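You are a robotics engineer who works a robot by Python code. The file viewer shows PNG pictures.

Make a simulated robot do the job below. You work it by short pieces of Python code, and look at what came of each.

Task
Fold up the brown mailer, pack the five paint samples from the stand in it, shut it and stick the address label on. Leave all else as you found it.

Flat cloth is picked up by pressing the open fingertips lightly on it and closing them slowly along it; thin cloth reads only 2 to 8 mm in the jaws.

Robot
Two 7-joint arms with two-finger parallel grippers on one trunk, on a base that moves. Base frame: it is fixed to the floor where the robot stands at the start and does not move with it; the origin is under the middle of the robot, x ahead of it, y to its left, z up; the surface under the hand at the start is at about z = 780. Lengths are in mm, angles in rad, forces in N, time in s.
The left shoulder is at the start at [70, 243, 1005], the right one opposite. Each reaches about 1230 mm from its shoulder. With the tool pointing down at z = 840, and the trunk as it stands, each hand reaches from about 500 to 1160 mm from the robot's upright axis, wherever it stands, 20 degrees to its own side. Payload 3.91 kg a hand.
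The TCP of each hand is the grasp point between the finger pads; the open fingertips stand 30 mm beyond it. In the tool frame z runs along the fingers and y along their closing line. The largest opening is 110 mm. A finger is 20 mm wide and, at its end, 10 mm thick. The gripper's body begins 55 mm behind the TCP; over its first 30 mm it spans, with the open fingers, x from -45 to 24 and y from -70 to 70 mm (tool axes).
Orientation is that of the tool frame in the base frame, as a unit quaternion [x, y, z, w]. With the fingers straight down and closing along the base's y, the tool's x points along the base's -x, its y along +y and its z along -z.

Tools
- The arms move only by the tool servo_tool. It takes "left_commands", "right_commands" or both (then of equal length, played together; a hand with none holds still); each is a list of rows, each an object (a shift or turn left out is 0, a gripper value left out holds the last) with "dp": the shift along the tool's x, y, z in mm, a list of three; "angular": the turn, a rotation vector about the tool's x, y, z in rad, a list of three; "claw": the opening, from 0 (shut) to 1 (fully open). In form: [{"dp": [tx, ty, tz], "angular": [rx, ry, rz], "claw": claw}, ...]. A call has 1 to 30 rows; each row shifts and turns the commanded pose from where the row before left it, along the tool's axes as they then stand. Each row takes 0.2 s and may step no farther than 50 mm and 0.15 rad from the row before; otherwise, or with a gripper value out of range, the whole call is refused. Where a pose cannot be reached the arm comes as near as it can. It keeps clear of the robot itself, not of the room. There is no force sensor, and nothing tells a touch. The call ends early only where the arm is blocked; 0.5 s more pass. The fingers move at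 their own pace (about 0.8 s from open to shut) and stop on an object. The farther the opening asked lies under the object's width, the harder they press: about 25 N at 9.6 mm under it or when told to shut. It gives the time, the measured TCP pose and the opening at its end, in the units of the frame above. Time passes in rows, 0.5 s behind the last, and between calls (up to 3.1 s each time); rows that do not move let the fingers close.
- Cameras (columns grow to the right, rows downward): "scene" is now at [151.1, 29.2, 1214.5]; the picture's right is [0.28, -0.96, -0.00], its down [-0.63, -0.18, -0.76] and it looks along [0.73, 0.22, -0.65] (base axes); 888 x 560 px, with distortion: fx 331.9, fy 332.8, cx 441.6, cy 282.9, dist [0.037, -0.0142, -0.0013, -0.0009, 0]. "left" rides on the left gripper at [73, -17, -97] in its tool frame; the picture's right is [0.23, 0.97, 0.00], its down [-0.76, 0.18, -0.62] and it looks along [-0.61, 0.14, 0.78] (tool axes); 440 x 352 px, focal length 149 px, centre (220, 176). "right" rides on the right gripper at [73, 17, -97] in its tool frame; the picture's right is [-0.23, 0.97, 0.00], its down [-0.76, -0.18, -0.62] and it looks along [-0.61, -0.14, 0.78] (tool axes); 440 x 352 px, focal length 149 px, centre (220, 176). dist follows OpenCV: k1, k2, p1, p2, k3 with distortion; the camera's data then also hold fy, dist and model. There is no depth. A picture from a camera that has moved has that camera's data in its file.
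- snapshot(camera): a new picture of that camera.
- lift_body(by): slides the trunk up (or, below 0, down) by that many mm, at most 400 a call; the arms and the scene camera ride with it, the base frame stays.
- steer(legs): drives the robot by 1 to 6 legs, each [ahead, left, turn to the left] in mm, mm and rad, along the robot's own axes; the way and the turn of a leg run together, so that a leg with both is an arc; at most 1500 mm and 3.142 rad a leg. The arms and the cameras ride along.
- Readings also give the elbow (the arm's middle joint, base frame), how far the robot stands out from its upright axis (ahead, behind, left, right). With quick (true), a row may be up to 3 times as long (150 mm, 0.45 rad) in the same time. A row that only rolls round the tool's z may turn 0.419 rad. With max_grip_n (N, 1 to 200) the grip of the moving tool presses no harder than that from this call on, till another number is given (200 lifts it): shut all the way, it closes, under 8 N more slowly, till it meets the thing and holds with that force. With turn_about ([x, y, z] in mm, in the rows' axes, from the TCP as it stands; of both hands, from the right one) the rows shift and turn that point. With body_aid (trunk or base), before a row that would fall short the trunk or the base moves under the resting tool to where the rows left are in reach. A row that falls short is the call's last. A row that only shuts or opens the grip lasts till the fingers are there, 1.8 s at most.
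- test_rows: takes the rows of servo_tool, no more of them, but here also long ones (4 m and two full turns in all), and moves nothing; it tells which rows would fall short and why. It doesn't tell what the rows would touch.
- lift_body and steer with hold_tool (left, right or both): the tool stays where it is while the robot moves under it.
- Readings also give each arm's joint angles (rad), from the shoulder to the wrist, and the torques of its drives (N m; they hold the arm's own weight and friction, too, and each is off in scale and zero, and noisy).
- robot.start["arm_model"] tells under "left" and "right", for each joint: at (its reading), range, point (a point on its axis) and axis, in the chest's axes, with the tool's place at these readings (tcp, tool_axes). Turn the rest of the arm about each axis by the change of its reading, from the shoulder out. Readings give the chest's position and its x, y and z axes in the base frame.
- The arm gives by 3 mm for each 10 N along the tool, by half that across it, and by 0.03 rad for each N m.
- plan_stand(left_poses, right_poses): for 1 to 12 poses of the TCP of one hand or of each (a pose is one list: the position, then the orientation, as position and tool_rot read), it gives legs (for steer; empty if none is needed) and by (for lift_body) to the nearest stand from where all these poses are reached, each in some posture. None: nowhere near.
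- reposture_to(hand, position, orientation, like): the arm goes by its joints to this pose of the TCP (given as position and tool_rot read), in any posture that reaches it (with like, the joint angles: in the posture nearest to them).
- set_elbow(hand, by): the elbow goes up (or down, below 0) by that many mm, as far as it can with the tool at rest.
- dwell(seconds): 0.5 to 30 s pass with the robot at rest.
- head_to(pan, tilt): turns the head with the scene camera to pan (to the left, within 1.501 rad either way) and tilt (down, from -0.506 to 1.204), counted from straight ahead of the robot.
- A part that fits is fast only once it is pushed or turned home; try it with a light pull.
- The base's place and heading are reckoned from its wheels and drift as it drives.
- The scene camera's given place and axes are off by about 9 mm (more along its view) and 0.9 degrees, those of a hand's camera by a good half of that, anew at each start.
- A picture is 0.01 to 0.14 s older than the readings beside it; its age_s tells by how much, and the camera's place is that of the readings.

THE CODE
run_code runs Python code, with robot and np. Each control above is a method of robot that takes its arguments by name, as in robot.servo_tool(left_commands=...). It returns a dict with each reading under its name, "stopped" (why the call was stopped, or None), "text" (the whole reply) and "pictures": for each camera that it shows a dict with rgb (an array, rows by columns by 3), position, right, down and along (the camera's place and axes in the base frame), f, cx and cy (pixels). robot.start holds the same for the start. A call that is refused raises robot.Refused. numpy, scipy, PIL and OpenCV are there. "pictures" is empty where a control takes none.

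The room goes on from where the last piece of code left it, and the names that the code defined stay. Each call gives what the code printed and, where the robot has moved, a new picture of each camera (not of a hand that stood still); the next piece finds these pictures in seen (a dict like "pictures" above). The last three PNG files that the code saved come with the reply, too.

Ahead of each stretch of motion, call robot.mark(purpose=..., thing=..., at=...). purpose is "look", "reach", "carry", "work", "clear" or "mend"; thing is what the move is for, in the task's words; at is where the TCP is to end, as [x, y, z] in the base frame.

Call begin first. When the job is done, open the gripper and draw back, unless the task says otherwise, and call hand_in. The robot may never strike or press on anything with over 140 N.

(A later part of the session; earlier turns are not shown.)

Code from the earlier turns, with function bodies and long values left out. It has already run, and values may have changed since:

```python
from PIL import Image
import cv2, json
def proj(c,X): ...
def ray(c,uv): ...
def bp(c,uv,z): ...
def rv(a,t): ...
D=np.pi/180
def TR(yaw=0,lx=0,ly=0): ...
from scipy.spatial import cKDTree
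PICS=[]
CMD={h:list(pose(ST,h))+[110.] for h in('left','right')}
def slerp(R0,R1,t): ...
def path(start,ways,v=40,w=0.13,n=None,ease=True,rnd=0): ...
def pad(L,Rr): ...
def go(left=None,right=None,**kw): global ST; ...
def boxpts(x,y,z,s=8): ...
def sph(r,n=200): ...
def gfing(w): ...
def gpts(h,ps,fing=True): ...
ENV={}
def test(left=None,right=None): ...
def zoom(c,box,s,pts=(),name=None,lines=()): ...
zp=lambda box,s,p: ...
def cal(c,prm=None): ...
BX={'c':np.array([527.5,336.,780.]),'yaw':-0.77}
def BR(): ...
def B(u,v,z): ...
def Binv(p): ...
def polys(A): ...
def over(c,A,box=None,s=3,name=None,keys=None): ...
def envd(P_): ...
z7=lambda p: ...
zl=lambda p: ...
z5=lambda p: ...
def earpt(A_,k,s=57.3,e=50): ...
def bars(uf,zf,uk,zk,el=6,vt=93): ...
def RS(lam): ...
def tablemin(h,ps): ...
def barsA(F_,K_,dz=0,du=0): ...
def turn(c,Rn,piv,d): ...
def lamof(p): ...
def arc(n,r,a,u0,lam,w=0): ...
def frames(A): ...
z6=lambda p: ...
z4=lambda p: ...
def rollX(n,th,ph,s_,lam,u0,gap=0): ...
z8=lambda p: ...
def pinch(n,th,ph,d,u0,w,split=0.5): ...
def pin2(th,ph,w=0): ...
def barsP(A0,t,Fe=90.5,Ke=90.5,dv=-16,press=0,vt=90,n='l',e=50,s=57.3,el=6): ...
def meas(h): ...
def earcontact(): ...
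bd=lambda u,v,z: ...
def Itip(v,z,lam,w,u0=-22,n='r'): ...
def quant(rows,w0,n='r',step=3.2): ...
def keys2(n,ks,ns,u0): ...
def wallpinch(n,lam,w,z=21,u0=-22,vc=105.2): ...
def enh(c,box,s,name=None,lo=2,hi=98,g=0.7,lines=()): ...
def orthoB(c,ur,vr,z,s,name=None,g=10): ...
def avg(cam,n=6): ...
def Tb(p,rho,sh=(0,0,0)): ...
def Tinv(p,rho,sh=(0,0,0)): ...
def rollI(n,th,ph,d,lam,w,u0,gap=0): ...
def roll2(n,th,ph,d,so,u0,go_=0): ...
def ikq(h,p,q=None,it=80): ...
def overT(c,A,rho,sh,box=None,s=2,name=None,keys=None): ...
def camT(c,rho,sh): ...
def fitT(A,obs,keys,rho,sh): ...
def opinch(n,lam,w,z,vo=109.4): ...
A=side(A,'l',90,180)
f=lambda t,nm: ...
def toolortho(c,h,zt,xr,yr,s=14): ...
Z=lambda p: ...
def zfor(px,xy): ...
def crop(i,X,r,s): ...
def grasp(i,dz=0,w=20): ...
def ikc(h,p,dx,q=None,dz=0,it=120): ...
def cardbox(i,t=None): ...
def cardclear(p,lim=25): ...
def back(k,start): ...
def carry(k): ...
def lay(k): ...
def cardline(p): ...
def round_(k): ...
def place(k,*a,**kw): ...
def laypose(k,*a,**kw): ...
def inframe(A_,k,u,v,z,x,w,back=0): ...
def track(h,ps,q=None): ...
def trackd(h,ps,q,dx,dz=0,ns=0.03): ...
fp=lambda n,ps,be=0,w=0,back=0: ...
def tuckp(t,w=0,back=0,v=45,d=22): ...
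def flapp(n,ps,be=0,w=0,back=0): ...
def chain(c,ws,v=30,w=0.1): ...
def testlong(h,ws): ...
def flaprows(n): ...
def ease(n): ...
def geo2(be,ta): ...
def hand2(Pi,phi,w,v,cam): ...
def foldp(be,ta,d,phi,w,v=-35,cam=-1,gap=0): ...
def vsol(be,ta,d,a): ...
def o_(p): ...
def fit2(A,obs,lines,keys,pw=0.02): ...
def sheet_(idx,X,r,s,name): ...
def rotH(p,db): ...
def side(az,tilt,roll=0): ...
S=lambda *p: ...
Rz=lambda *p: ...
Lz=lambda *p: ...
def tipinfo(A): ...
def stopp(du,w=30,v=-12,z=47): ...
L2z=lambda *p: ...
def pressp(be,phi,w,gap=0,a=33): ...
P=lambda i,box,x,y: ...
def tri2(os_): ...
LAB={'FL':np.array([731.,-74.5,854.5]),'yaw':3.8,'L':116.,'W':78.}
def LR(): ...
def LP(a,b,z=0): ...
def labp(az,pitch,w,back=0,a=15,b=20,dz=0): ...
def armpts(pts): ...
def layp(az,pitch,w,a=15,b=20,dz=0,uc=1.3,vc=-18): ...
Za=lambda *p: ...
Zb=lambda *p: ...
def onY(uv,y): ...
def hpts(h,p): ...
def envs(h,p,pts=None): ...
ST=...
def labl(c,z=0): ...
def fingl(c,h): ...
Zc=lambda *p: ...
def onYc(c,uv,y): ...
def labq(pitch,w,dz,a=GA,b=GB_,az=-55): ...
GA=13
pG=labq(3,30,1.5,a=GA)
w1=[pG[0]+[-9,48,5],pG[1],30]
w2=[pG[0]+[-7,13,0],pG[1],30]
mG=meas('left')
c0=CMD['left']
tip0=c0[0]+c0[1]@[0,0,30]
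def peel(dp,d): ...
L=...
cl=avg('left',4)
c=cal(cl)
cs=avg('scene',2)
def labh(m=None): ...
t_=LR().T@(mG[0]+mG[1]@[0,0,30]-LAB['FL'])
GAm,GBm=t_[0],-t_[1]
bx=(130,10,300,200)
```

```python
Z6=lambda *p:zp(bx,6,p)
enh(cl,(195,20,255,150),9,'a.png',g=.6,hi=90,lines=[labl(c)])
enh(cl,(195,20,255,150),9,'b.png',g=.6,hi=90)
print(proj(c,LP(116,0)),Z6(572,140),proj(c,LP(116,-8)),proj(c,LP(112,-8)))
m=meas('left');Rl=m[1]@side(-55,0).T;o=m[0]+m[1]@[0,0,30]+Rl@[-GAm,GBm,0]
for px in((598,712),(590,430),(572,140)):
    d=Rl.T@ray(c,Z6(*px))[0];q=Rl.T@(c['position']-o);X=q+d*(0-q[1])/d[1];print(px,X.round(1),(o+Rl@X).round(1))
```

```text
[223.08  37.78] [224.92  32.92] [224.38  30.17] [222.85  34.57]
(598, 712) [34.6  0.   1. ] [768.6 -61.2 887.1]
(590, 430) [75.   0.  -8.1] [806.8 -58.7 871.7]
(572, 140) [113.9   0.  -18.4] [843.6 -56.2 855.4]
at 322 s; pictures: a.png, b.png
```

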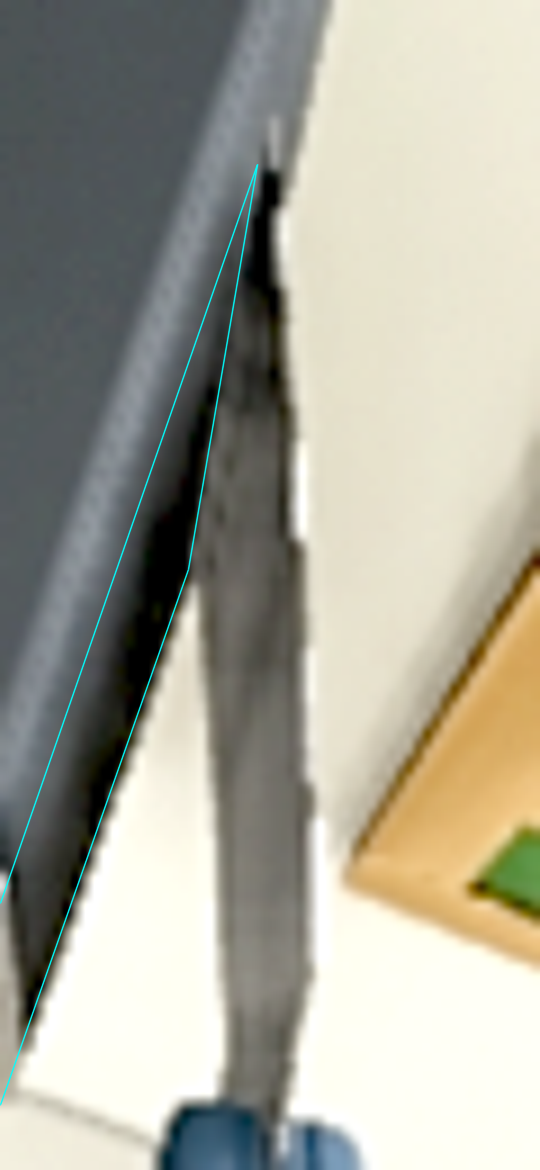

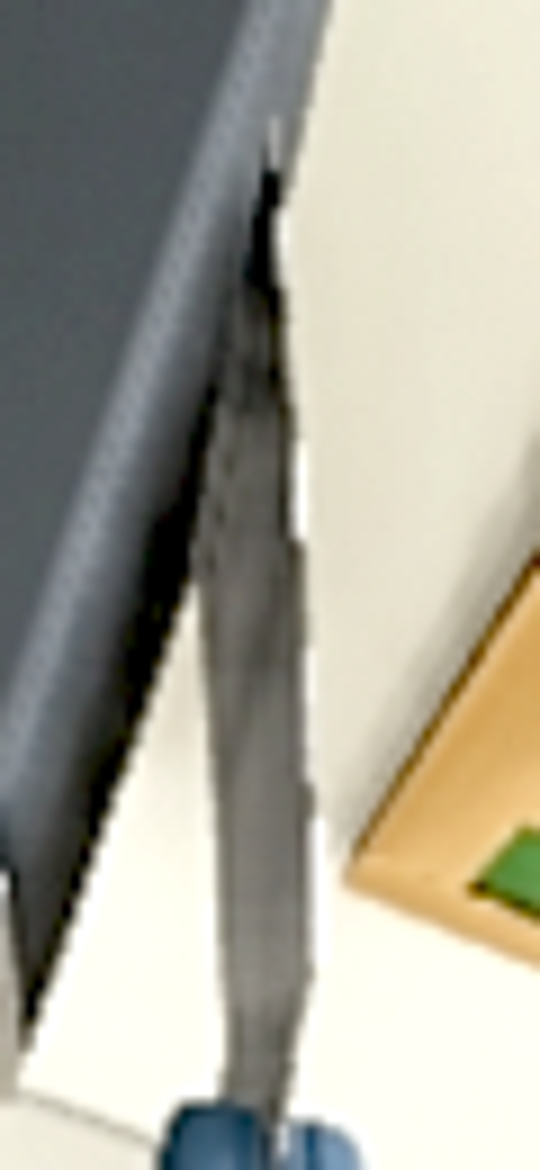

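```python
X=np.array([520,-300,845.]);nrm=np.array([-.857,0,.515]);cand=[]
for i,c_ in enumerate(PICS):
    cc=cal(c_);d=X-cc['position']
    if d@cc['along']<50: continue
    p=proj(cc,X);H_,W_=c_['rgb'].shape[:2]
    if not(20<p[0]<W_-20 and 20<p[1]<H_-20): continue
    a=proj(cc,X+[0,10,0])-p;b=proj(cc,X+[5.15,0,8.57])-p;sc=np.sqrt(abs(a[0]*b[1]-a[1]*b[0]))/10
    px=c_['rgb'][int(p[1])-8:int(p[1])+9,int(p[0])-8:int(p[0])+9].reshape(-1,3).mean(0)
    if px.mean()>95 and px[0]>=px[1]-3: cand.append((round(sc,2),i,c_['name'],c_['tag']))
cand.sort(reverse=True);print(cand[:10])
def rect(i,s=5):
    cc=cal(PICS[i]);ys=np.arange(-120,-410,-1/s);ts=np.arange(150,0,-1/s);Y,T=np.meshgrid(ys,ts)
    Pw=np.stack([485+.515*T,Y,782+.857*T],-1).reshape(-1,3);uv=proj(cc,Pw).reshape(*Y.shape,2).astype(np.float32)
    return cv2.remap(PICS[i]['rgb'],uv[...,0],uv[...,1],cv2.INTER_CUBIC)
Image.fromarray(rect(cand[0][1],4)).save('a.png');Image.fromarray(rect(cand[1][1],4)).save('b.png');Image.fromarray(rect(cand[2][1],4)).save('c.png')
```

```text
[(np.float64(0.36), 234, 'right', 'avg'), (np.float64(0.36), 230, 'right', 'avg'), (np.float64(0.2), 5, 'right', 'stand'), (np.float64(0.1), 91, 'left', 'or45'), (np.float64(0.1), 88, 'left', 'bars3'), (np.float64(0.1), 85, 'left', 'bars2'), (np.float64(0.1), 82, 'left', 'bars1'), (np.float64(0.1), 79, 'left', 'bars0'), (np.float64(0.09), 148, 'left', 'avg'), (np.float64(0.09), 146, 'left', 'avg')]
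at 322 s; pictures: a.png, b.png, c.png
```

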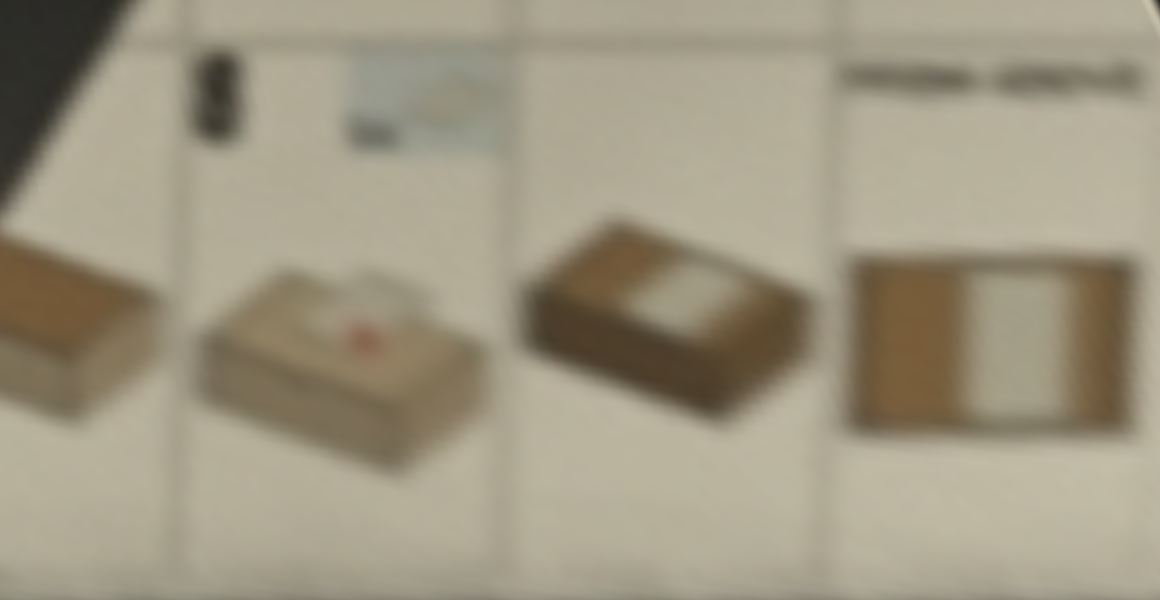

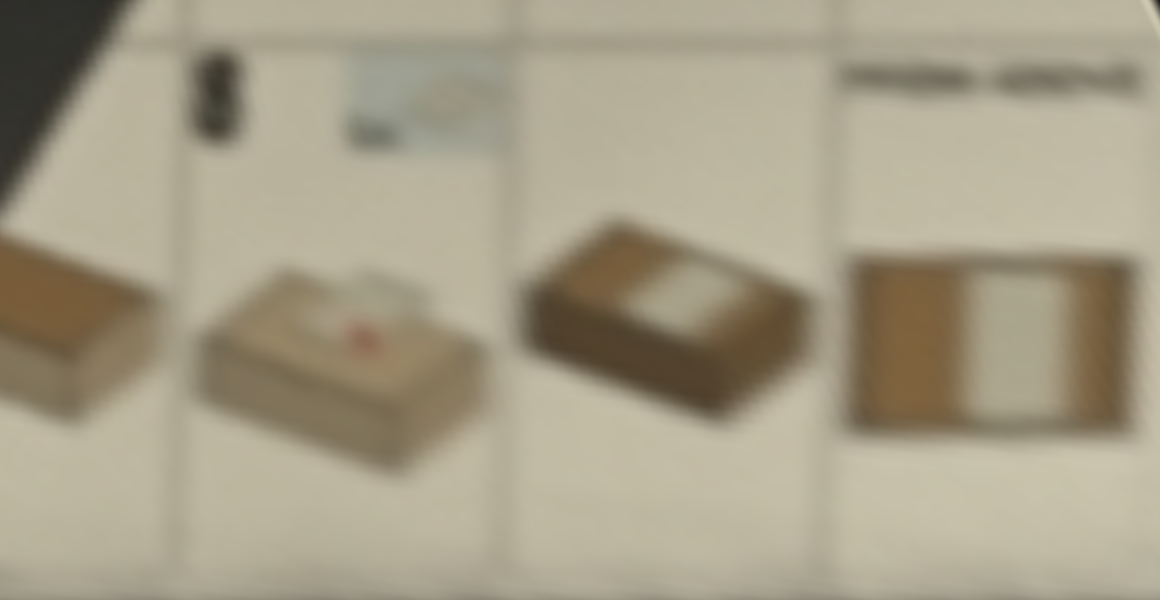

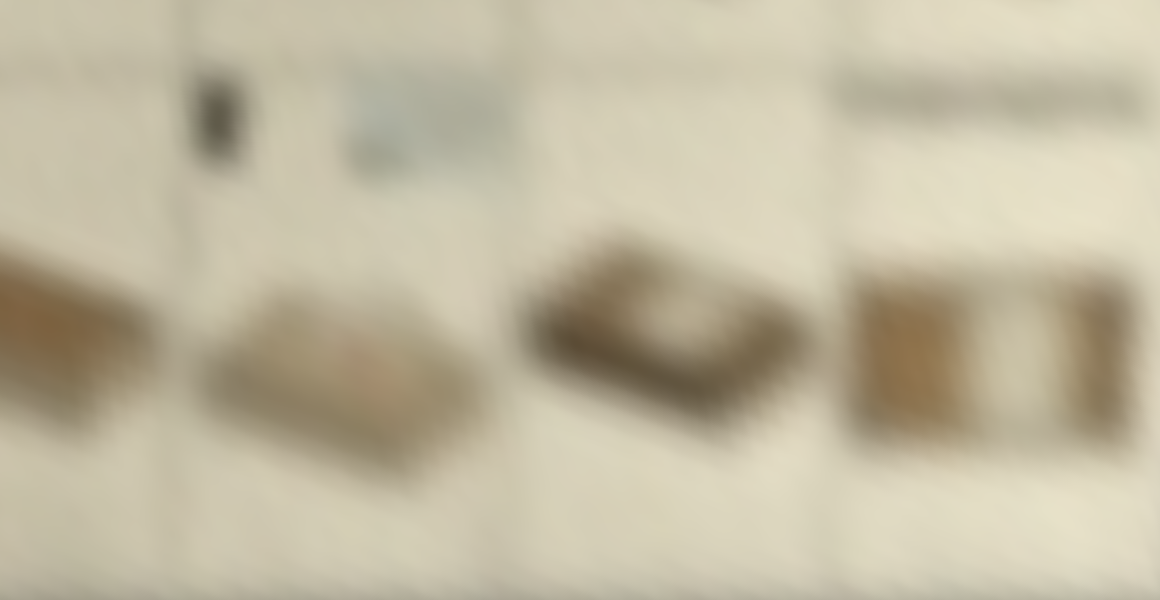

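```python
cs=avg('scene',6);cr=avg('right',4)
bs,bb=(375,230,495,320),(240,85,430,215)
over(cs,A,bs,9,'a.png',['lid','F','sl','sr']);over(cr,A,bb,5.5,'b.png',['lid','F','sl','sr']);print(BX,A['lid'])
```

```text
{'c': array([439.2 , 363.36, 780.2 ]), 'yaw': np.float64(3.1387892729359548)} 90
at 322 s; pictures: a.png, b.png
```

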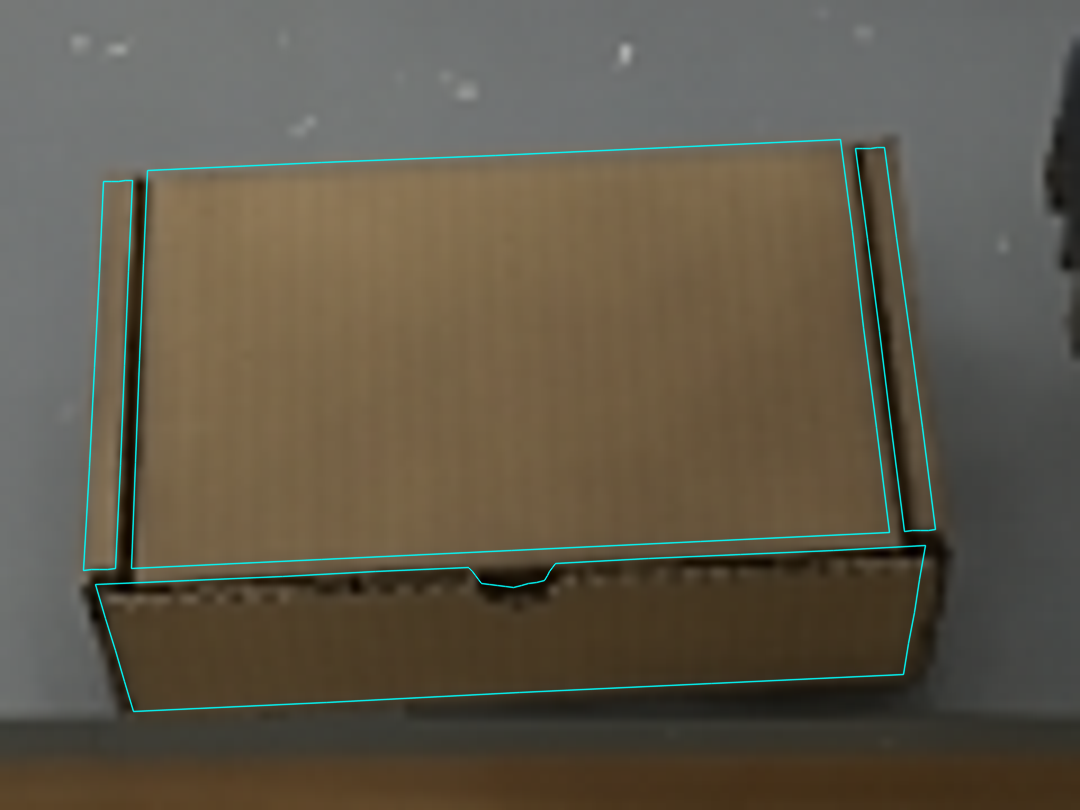

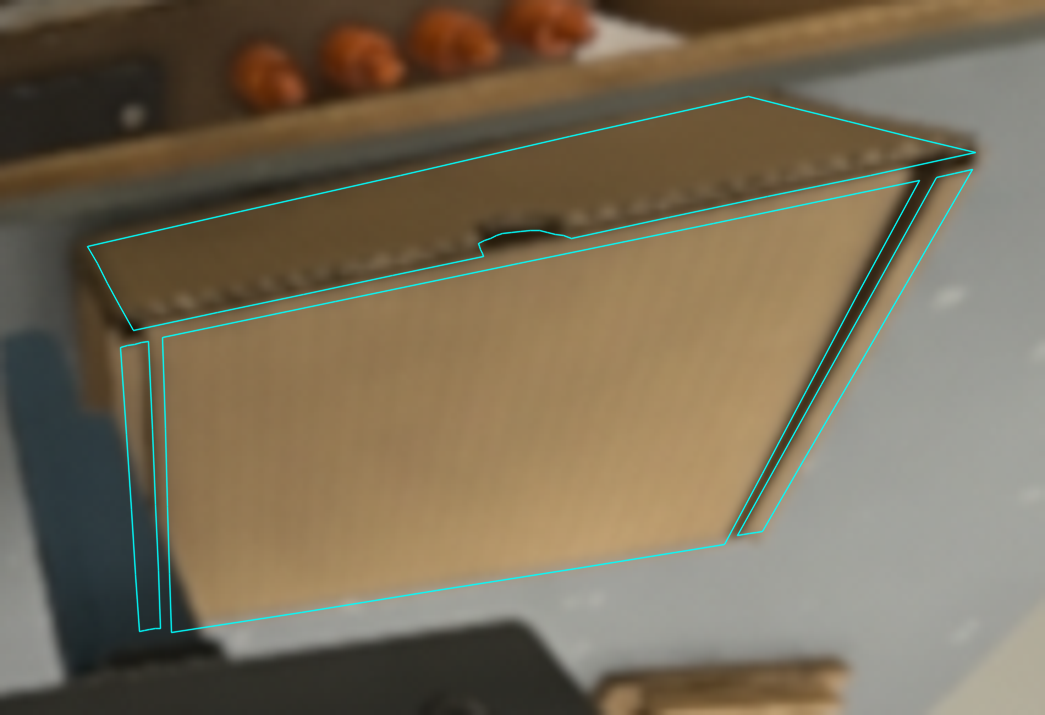

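```python
S=lambda *p:zp(bs,9,p);Rz=lambda *p:zp(bb,5.5,p)
obs=[(cs,'lid',134.7,98.7,S(140,180)),(cs,'lid',134.7,-98.7,S(856,147)),(cs,'lid',264.5,98.7,S(123,581)),(cs,'lid',264.5,-98.7,S(906,543)),(cs,'F',-124,0,S(515,600)),
(cr,'lid',134.7,98.7,Rz(730,537)),(cr,'lid',264.5,98.7,Rz(922,170)),(cr,'F',-66.7,108,Rz(765,88)),(cr,'F',-66.7,-108,Rz(74,243))]
lines=[(cs,'F',(-135.3,-105),(-135.3,105),0,[S(200,594),S(850,564)]),(cr,'F',(-135.3,-105),(-135.3,105),0,[Rz(200,297),Rz(850,158)])]
fit2(A,obs,lines,['x','y','yaw'])
ENV['box']=cKDTree(boxpts((-70.2,68),(-110,110),(0,70.4),2.5)@BR().T+BX['c'])
def hpts(h,p,s=5,fing=True):
    cy=-17 if h=='left' else 17
    a=[boxpts((-24,24),(-57,57),(-112,-55),s),boxpts((-46,-24),(-23,23),(-115,-60),5),boxpts((-42,42),(-42,42),(-150,-112),6),sph(58,300)+[0,0,-190],boxpts((24,98),(cy-18,cy+18),(-128,-88),6)]
    a=np.vstack(a+([gfing(max(p[2],0))] if fing else []))
    return a@p[1].T+p[0]
UC,VC=1.0,-19.5
def layq(pitch,h,du=0,w=0,dv=0):
    R=BR()@rv([0,1,0],pitch*D)@side(-55,0);return [B(UC-LAB['L']/2+GAm+du,VC+LAB['W']/2-GBm+dv,70.4+h)-R@[0,0,30],R,w]
for a in((9,60,4),(9,38,4),(9,28,2),(9,17,1),(9,14,1),(6,16,1),(9,12,1)):
    p=layq(*a);print(a,'body',ENV['box'].query(hpts('left',p,2.5,False))[0].min().round(1),'fingers',ENV['box'].query(gfing(0)@p[1].T+p[0])[0].min().round(1))
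c0=CMD['left'];hv=layq(7,62,3)
L=path(c0,[[c0[0]+[1,38,24],c0[1],0],[c0[0]+[-14,150,48],slerp(c0[1],hv[1],.3),0],[np.array([600,245,945.]),slerp(c0[1],hv[1],.6),0],hv],v=38,rnd=35)
GR=gpts('right',CMD['right'])
for p,t in zip(L,track('left',L)):
    lab=labh(p);lab[1:3,2]-=35
    print(p[0].round(),envs('left',p,t[3]),t[0].round(2),t[3][3].round(),round(cKDTree(GR).query(np.vstack([hpts('left',p),armpts(t[3])]))[0].min()),round(envd(lab)))
test(L,None)
```

```text
{'x': 435.7, 'y': 361.8, 'yaw': 3.0} res [ 0.5 -0.1 -0.1  0.3  0.4 -0.2 -0.2  0.1  0.4 -0.1 -0.2 -0.   1.4 -0.7 -1.2 -0.8 -0.  -0.9 -0.4 -0.3 -1.2 -1.6]
(9, 60, 4) body 11.2 fingers 44.4
(9, 38, 4) body 5.4 fingers 22.4
(9, 28, 2) body 5.8 fingers 12.4
(9, 17, 1) body 5.2 fingers 1.6
(9, 14, 1) body 4.7 fingers 0.3
(6, 16, 1) body 4.1 fingers 0.9
(9, 12, 1) body 4.5 fingers 1.0
[729. -49. 898.] {'sheet': 29, 'disp': 31, 'rib': 34} [ 1.27 -0.09 -1.94  0.98  2.11  0.43 -1.99] [ 392.  491. 1136.] 69 3
[728. -26. 910.] {'sheet': 38, 'disp': 44, 'rib': 58} [ 1.27 -0.03 -1.9   1.06  2.14  0.42 -2.06] [ 397.  524. 1137.] 85 2
[726.   8. 922.] {'sheet': 53} [ 1.28  0.04 -1.88  1.15  2.16  0.42 -2.11] [ 402.  563. 1144.] 103 14
[721.  43. 929.] {} [ 1.29  0.11 -1.88  1.23  2.17  0.43 -2.14] [ 403.  602. 1150.] 119 26
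[714.  77. 936.] {} [ 1.3   0.18 -1.88  1.31  2.18  0.44 -2.16] [ 402.  638. 1157.] 130 56
[700. 108. 940.] {} [ 1.31  0.25 -1.89  1.4   2.19  0.46 -2.19] [ 398.  673. 1163.] 135 87
[680. 137. 941.] {} [ 1.32  0.31 -1.9   1.49  2.2   0.49 -2.21] [ 392.  706. 1170.] 134 100
[658. 166. 942.] {'box': 55} [ 1.33  0.37 -1.92  1.57  2.21  0.51 -2.24] [ 384.  738. 1175.] 127 101
[637. 195. 943.] {'box': 51} [ 1.33  0.43 -1.93  1.65  2.2   0.53 -2.26] [ 374.  769. 1179.] 119 113
[615. 224. 944.] {'box': 50} [ 1.33  0.49 -1.94  1.72  2.19  0.55 -2.27] [ 362.  800. 1182.] 118 133
[590. 249. 943.] {'box': 45} [ 1.33  0.55 -1.95  1.79  2.18  0.57 -2.29] [ 348.  827. 1182.] 120 126
[561. 269. 940.] {'box': 38} [ 1.32  0.6  -1.97  1.86  2.17  0.59 -2.32] [ 333.  851. 1180.] 115 105
[531. 288. 936.] {'box': 30} [ 1.3   0.64 -1.98  1.93  2.16  0.62 -2.35] [ 318.  873. 1177.] 107 89
[501. 307. 932.] {'box': 26} [ 1.28  0.69 -1.99  1.99  2.14  0.64 -2.38] [ 300.  895. 1172.] 101 80
[470. 325. 927.] {'box': 22} [ 1.25  0.74 -1.99  2.05  2.11  0.65 -2.41] [ 280.  916. 1165.] 105 76
[440. 344. 923.] {'box': 18} [ 1.21  0.8  -1.99  2.1   2.08  0.66 -2.43] [ 257.  938. 1158.] 117 59
[410. 363. 919.] {'box': 14} [ 1.17  0.85 -1.98  2.15  2.04  0.66 -2.45] [ 232.  959. 1150.] 124 32
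[387. 377. 916.] {'box': 11} [ 1.13  0.89 -1.97  2.19  2.01  0.65 -2.47] [ 210.  975. 1144.] 129 16
[376. 384. 915.] {'box': 11} [ 1.1   0.92 -1.95  2.21  1.99  0.65 -2.48] [ 197.  983. 1139.] 133 14
every row is in reach
at 322 s; pictures: scene
```

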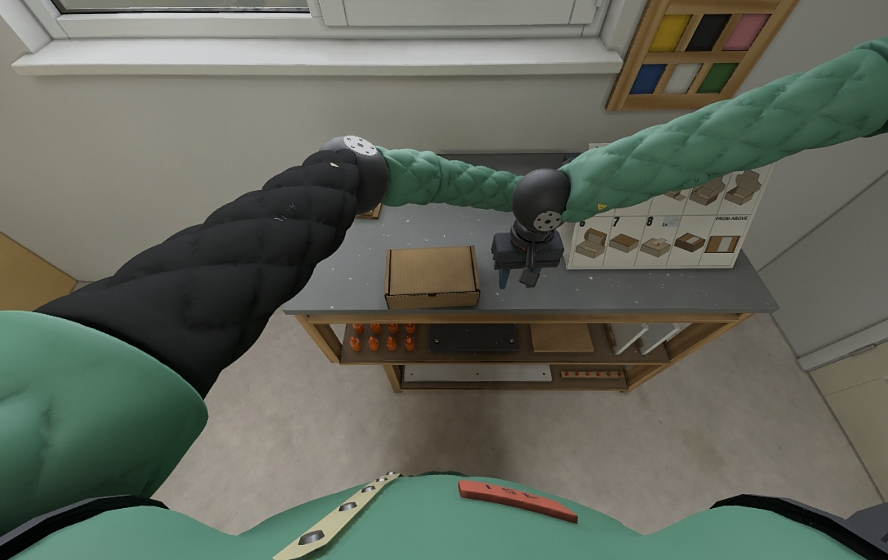

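```python
hv=layq(4,98,3)
L=path(c0,[[c0[0]+[2,38,36],slerp(c0[1],hv[1],.25),0],[c0[0]+[-10,150,72],slerp(c0[1],hv[1],.5),0],[np.array([600,245,968.]),slerp(c0[1],hv[1],.75),0],hv],v=38,rnd=35)
print([envs('left',p,t[3]) for p,t in zip(L,track('left',L))][:5])
print(min(round(cKDTree(GR).query(np.vstack([hpts('left',p),armpts(t[3])]))[0].min()) for p,t in zip(L,track('left',L))))
robot.mark(purpose='carry',thing='address label',at=[float(x) for x in hv[0]])
r=go(L,None);print(ST['left_elbow'])
cl=avg('left',4);c=cal(cl);cs=avg('scene',4);cr=avg('right',3)
bx=(130,10,300,200)
enh(cl,bx,6,'a.png',g=.8,lines=[proj(c,labh())]);zoom(cs,(350,210,510,330),7,name='b.png',lines=[proj(cal(cs),labh())]);zoom(cr,(220,60,440,240),5,name='c.png',lines=[proj(cal(cr),labh())])
```

```text
[{'sheet': 28, 'disp': 33, 'rib': 34}, {'sheet': 33, 'disp': 50, 'rib': 55}, {'sheet': 46}, {'sheet': 60}, {}]
68
left p [374.9 382.3 948.7] err [-1.34 -1.39 -1.1 ] rot err [0.1 0.3 0. ] w 0.3 q [ 1.35  0.85 -2.19  2.27  2.03  0.81 -2.47]
right p [336.8 191.7 965.4] err [1.82 1.27 0.4 ] rot err [ 0.1 -0.3 -0.3] w 41.2 q [ 1.8   0.77 -2.2   2.33 -1.79  1.12 -1.62]
[244.6, 969.9, 1204.8]
at 327 s; pictures: scene, left, a.png, b.png, c.png
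```

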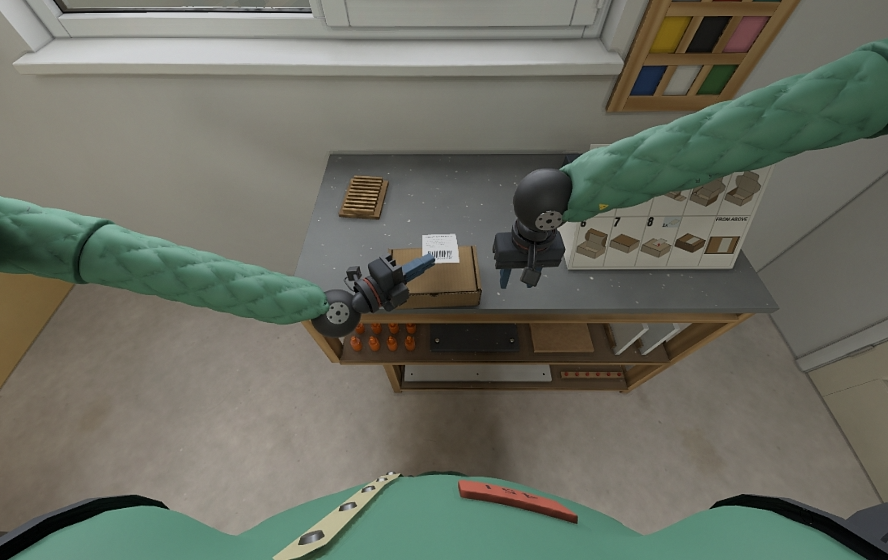

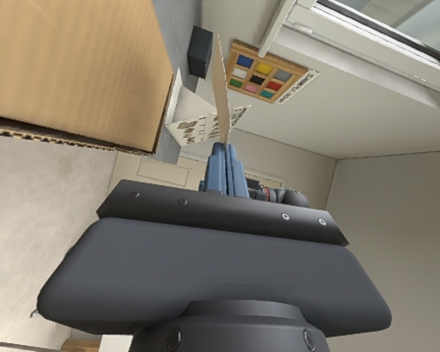

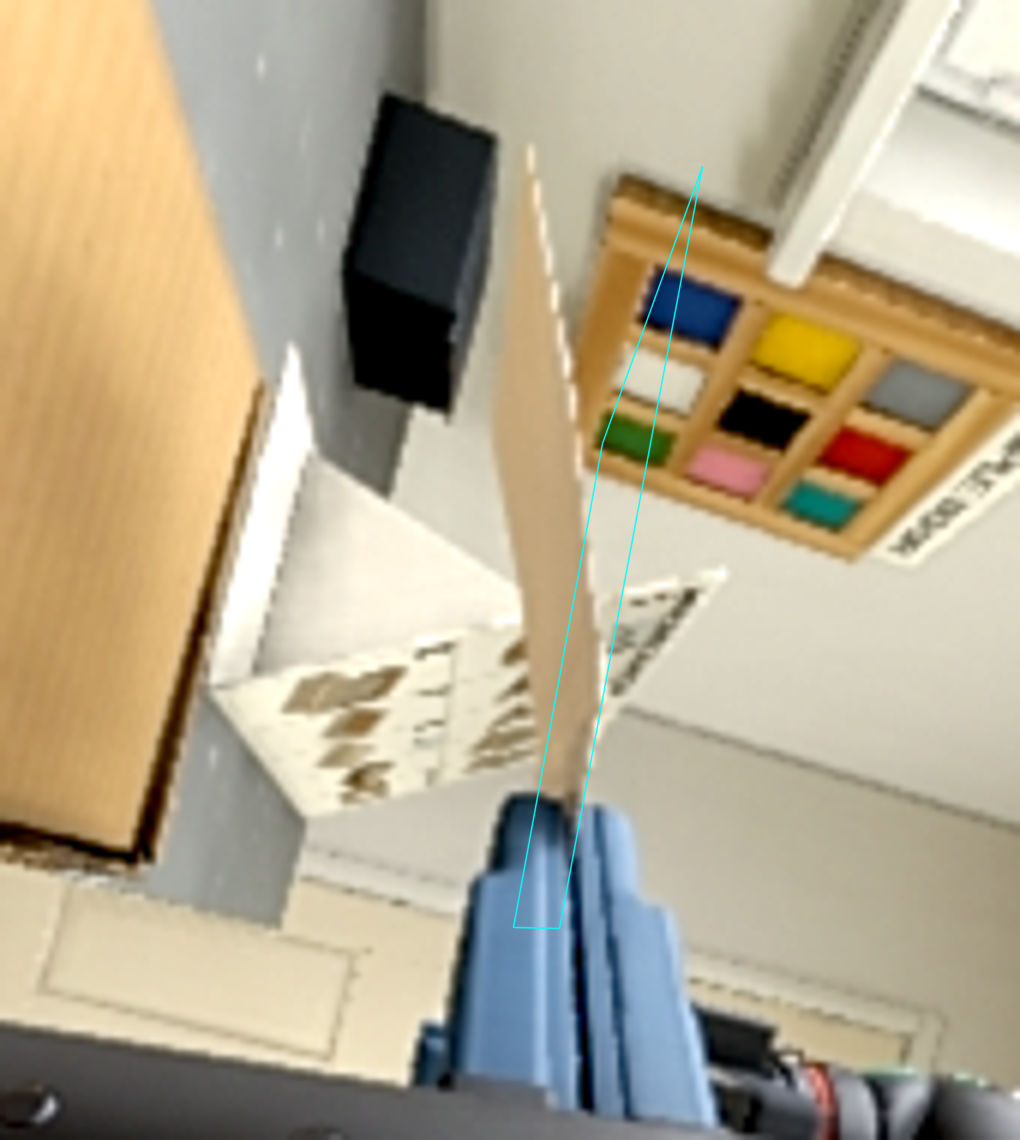

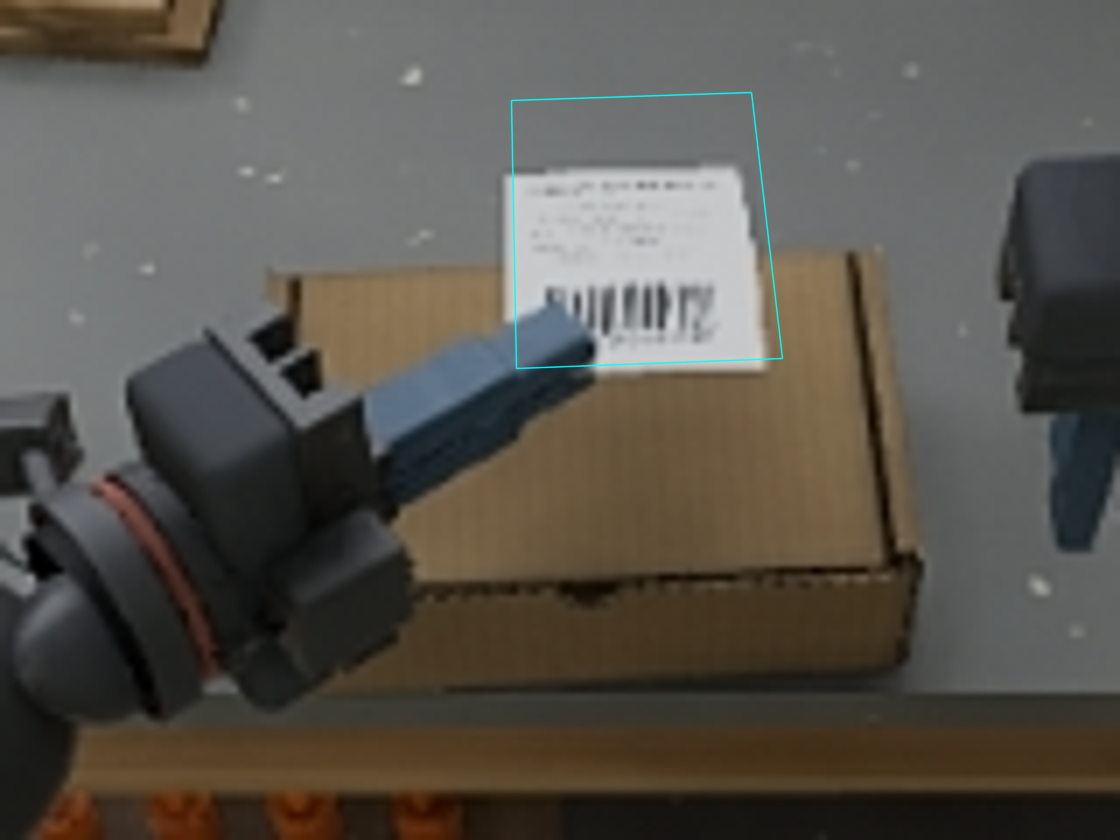

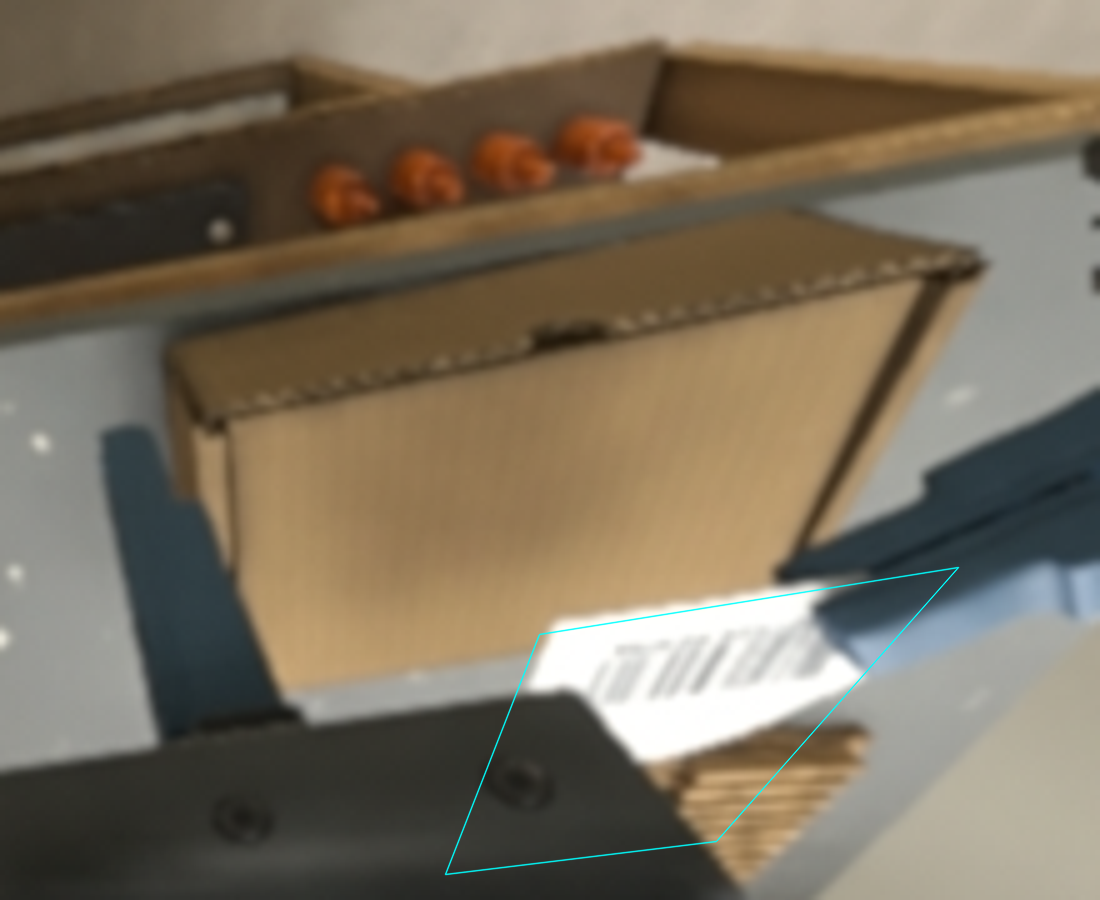

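```python
S7=lambda *p:zp((350,210),7,p);L6=lambda *p:zp(bx,6,p);R5=lambda *p:zp((220,60),5,p)
a_,b_,c_=cal(cs),cal(cl),cal(cr)
m=meas('left');tip=m[0]+m[1]@[0,0,30];print('tips',Binv(tip).round(1))
for n_,o in dict(BL=[(a_,S7(503,175)),(b_,L6(530,144))],BR=[(a_,S7(739,165)),(b_,L6(493,440))],FR=[(a_,S7(768,369)),(c_,R5(553,622))]).items():
    X,r_=tri2(o);print(n_,Binv(X).round(1),r_.round(1))
print('model',np.array([Binv(x) for x in labh()]).round(1))
for n_,p in dict(lidBL=(295,277),lidBR=(852,253),lidFR=(891,563)).items(): print(n_,Binv(bp(a_,S7(*p),780.2+69.5)).round(1))
for n_,p in dict(lidFR=(140,858),lidBR=(260,385)).items(): print('left cam',n_,Binv(bp(b_,L6(*p),780.2+69.5)).round(1))
Rl=m[1]@side(-55,0).T;print('FR at pad plane',Binv(bp(a_,S7(768,369),tip[2]+.9)).round(1),Binv(bp(c_,R5(553,622),tip[2]+.9)).round(1))
print('FL edge',Binv(bp(a_,S7(504,315),tip[2]-1)).round(1), 'front edge',Binv(bp(a_,S7(605,374),tip[2]+.9)).round(1))
for px in((600,705),(580,450),(530,144)):
    d=BR().T@ray(b_,L6(*px))[0];q=Binv(b_['position']);print(px,(q+d*(22-q[1])/d[1]).round(1))
```

```text
tips [-42.5  -0.9 167.2]
BL [ 50.7  22.2 134.8] [ 0.  0.  0. -0.]
BR [ 50.9 -56.  135. ] [ 0.   0.1  0.  -0. ]
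FR [-56.4 -56.1 165.8] [ 0.1 -0.5  0.  -0.2]
model [[-55.4  18.2 168.2]
 [ 60.3  18.2 159.6]
 [ 60.3 -59.8 159.4]
 [-55.4 -59.8 168. ]
 [-55.4  18.2 168.2]]
lidBL [65.7 99.5 69.5]
lidBR [ 66.7 -99.8  69.5]
lidFR [-65.5 -99.5  69.5]
left cam lidFR [-62.5 -95.7  69.5]
left cam lidBR [  67.5 -100.3   69.5]
FR at pad plane [-59.3 -55.5 168.1] [-58.5 -57.8 168.1]
FL edge [-33.7  21.6 166.2] front edge [-58.7  -7.7 168.1]
(600, 705) [-21.5  22.  165. ]
(580, 450) [ 13.   22.  152.5]
(530, 144) [ 50.9  22.  134.8]
at 327 s; pictures: none, as the robot has not moved
```

```python
cL=CMD['left'];eL=np.array([-.6,-.6,-.3])
def lay2(pitch,h,u,v=-3.4,w=0):
    R=BR()@rv([0,1,0],pitch*D)@side(-55,0);return [B(u,v,70.4+h)-R@[0,0,30]-eL,R,w]
L=path(cL,[lay2(9,48,-40),lay2(10,33,-40),lay2(10,19,-41.2)],v=14,rnd=4)
eR=np.array([1.3,-.5,.3])
def dab(u,h,w=30): return [B(u,VC,70.4+h+30)-eR,TR(BX['yaw']),w]
Rr=quant(path(CMD['right'],[[B(15,-75,165),TR(BX['yaw']),32],dab(37,38),dab(37,20)],v=26,rnd=18),40,'r');Rr[-1]=dab(37,20)
Lp,Rp,n=pad(L,Rr)
for i in range(n):
    p=[Lp[i][0]+eL,Lp[i][1],0];GR=hpts('right',Rp[i]);Q=labh(p);Qs=np.array([Q[0]+(Q[1]-Q[0])*s+(Q[3]-Q[0])*t for s in np.linspace(0,1,12) for t in np.linspace(0,1,9)])
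    print(i,Binv(p[0]+p[1]@[0,0,30]).round(1),'body',ENV['box'].query(hpts('left',p,2.5,False))[0].min().round(1),'fing',ENV['box'].query(gfing(0)@p[1].T+p[0])[0].min().round(1),'R',Binv(Rp[i][0]).round(),'hands',cKDTree(GR).query(hpts('left',p))[0].min().round(),'label',cKDTree(GR).query(Qs)[0].min().round())
print(tablemin('left',L));test(L,Rr)
```

```text
0 [-41.6  -0.4 163.6] body 39.0 fing 74.9 R [-103. -161.  184.] hands 121.0 label 77.0
1 [-41.2  -1.1 154. ] body 30.1 fing 65.8 R [ -89. -150.  182.] hands 112.0 label 63.0
2 [-40.8  -1.9 141.3] body 18.7 fing 53.8 R [ -70. -136.  179.] hands 95.0 label 46.0
3 [-40.3  -2.7 128.5] body 8.9 fing 41.9 R [ -51. -124.  176.] hands 87.0 label 37.0
4 [-40.   -3.4 115.7] body 6.5 fing 29.7 R [ -33. -109.  173.] hands 74.0 label 33.0
5 [-40.1  -3.4 103. ] body 5.1 fing 17.2 R [-14. -95. 170.] hands 67.0 label 39.0
6 [-40.8  -3.4  93.7] body 4.3 fing 7.9 R [  5. -82. 166.] hands 70.0 label 48.0
7 [-41.2  -3.4  89.4] body 4.0 fing 3.7 R [ 18. -65. 160.] hands 66.0 label 49.0
8 [-41.2  -3.4  89.4] body 4.0 fing 3.7 R [ 26. -45. 151.] hands 57.0 label 41.0
9 [-41.2  -3.4  89.4] body 4.0 fing 3.7 R [ 33. -26. 140.] hands 56.0 label 32.0
10 [-41.2  -3.4  89.4] body 4.0 fing 3.7 R [ 36. -18. 128.] hands 57.0 label 21.0
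11 [-41.2  -3.4  89.4] body 4.0 fing 3.7 R [ 36. -19. 120.] hands 57.0 label 13.0
29.0
every row is in reach
at 327 s; pictures: scene
```

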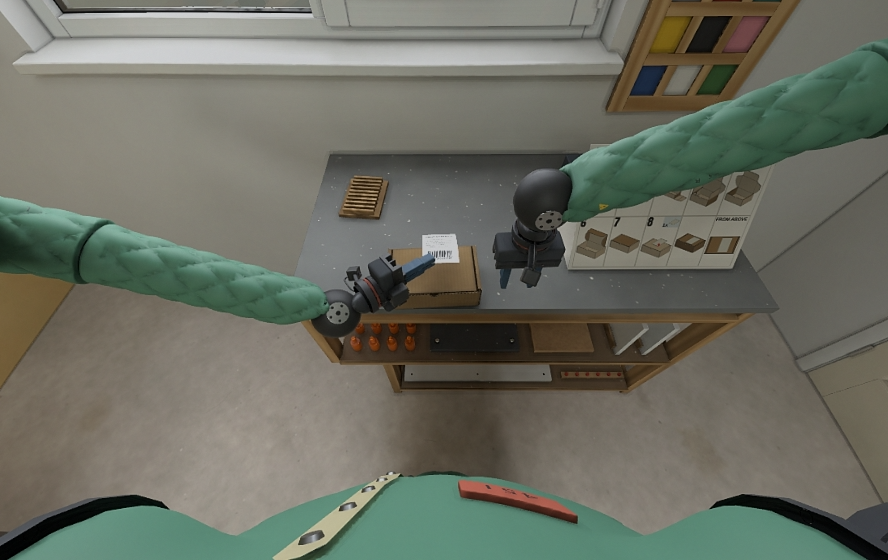

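```python
L=path(cL,[lay2(5,50,-41.3),lay2(5.5,33,-41),lay2(10,19,-41.2)],v=13,w=.05,rnd=3)
for p in L:
    p=[p[0]+eL,p[1],0];print(Binv(p[0]+p[1]@[0,0,30]).round(1),ENV['box'].query(hpts('left',p,2.5,False))[0].min().round(1),end='; ')
Rr=[CMD['right']]+Rr
robot.mark(purpose='carry',thing='address label',at=[float(x) for x in L[-1][0]])
r=go(L,Rr)
cl=avg('left',4);cs=avg('scene',4);cr=avg('right',3)
tg=np.array([B(u,VC+v,70.4) for u,v in((-57.5,39),(57.5,39),(57.5,-39),(-57.5,-39),(-57.5,39))])
lidl=polys(A)['lid'][[0,1,2,3,0]]
enh(cl,(100,0,300,200),5,'a.png',g=.8,lines=[proj(cal(cl),tg)]);zoom(cs,(350,210,510,330),7,name='b.png',lines=[proj(cal(cs),tg)]);zoom(cr,(60,0,400,230),3.3,name='c.png',lines=[proj(cal(cr),tg),proj(cal(cr),lidl)])
```

```text
[-41.7  -0.4 164. ] 39.1; [-41.6  -1.  155.1] 30.4; [-41.5  -1.8 143.3] 19.0; [-41.4  -2.6 131.5] 8.3; [-41.3  -3.4 119.6] 4.6; [-41.1  -3.4 107.7] 3.6; [-41.1  -3.4  98.3] 3.8; [-41.2  -3.4  92.2] 4.0; [-41.2  -3.4  89.4] 4.0; left p [377.2 380.3 871.9] err [ 0.05 -0.17 -0.99] rot err [ 0. -0. -0.] w 0.3 q [ 1.26  0.8  -2.2   2.16  1.99  0.8  -2.36]
right p [474.6 343.1 902.5] err [ 2.22 -1.61  2.2 ] rot err [0.2 0.  0.1] w 30.1 q [ 1.66  0.42 -2.09  1.9  -1.67  1.08 -1.71]
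at 330 s; pictures: scene, right, left, a.png, b.png, c.png
```

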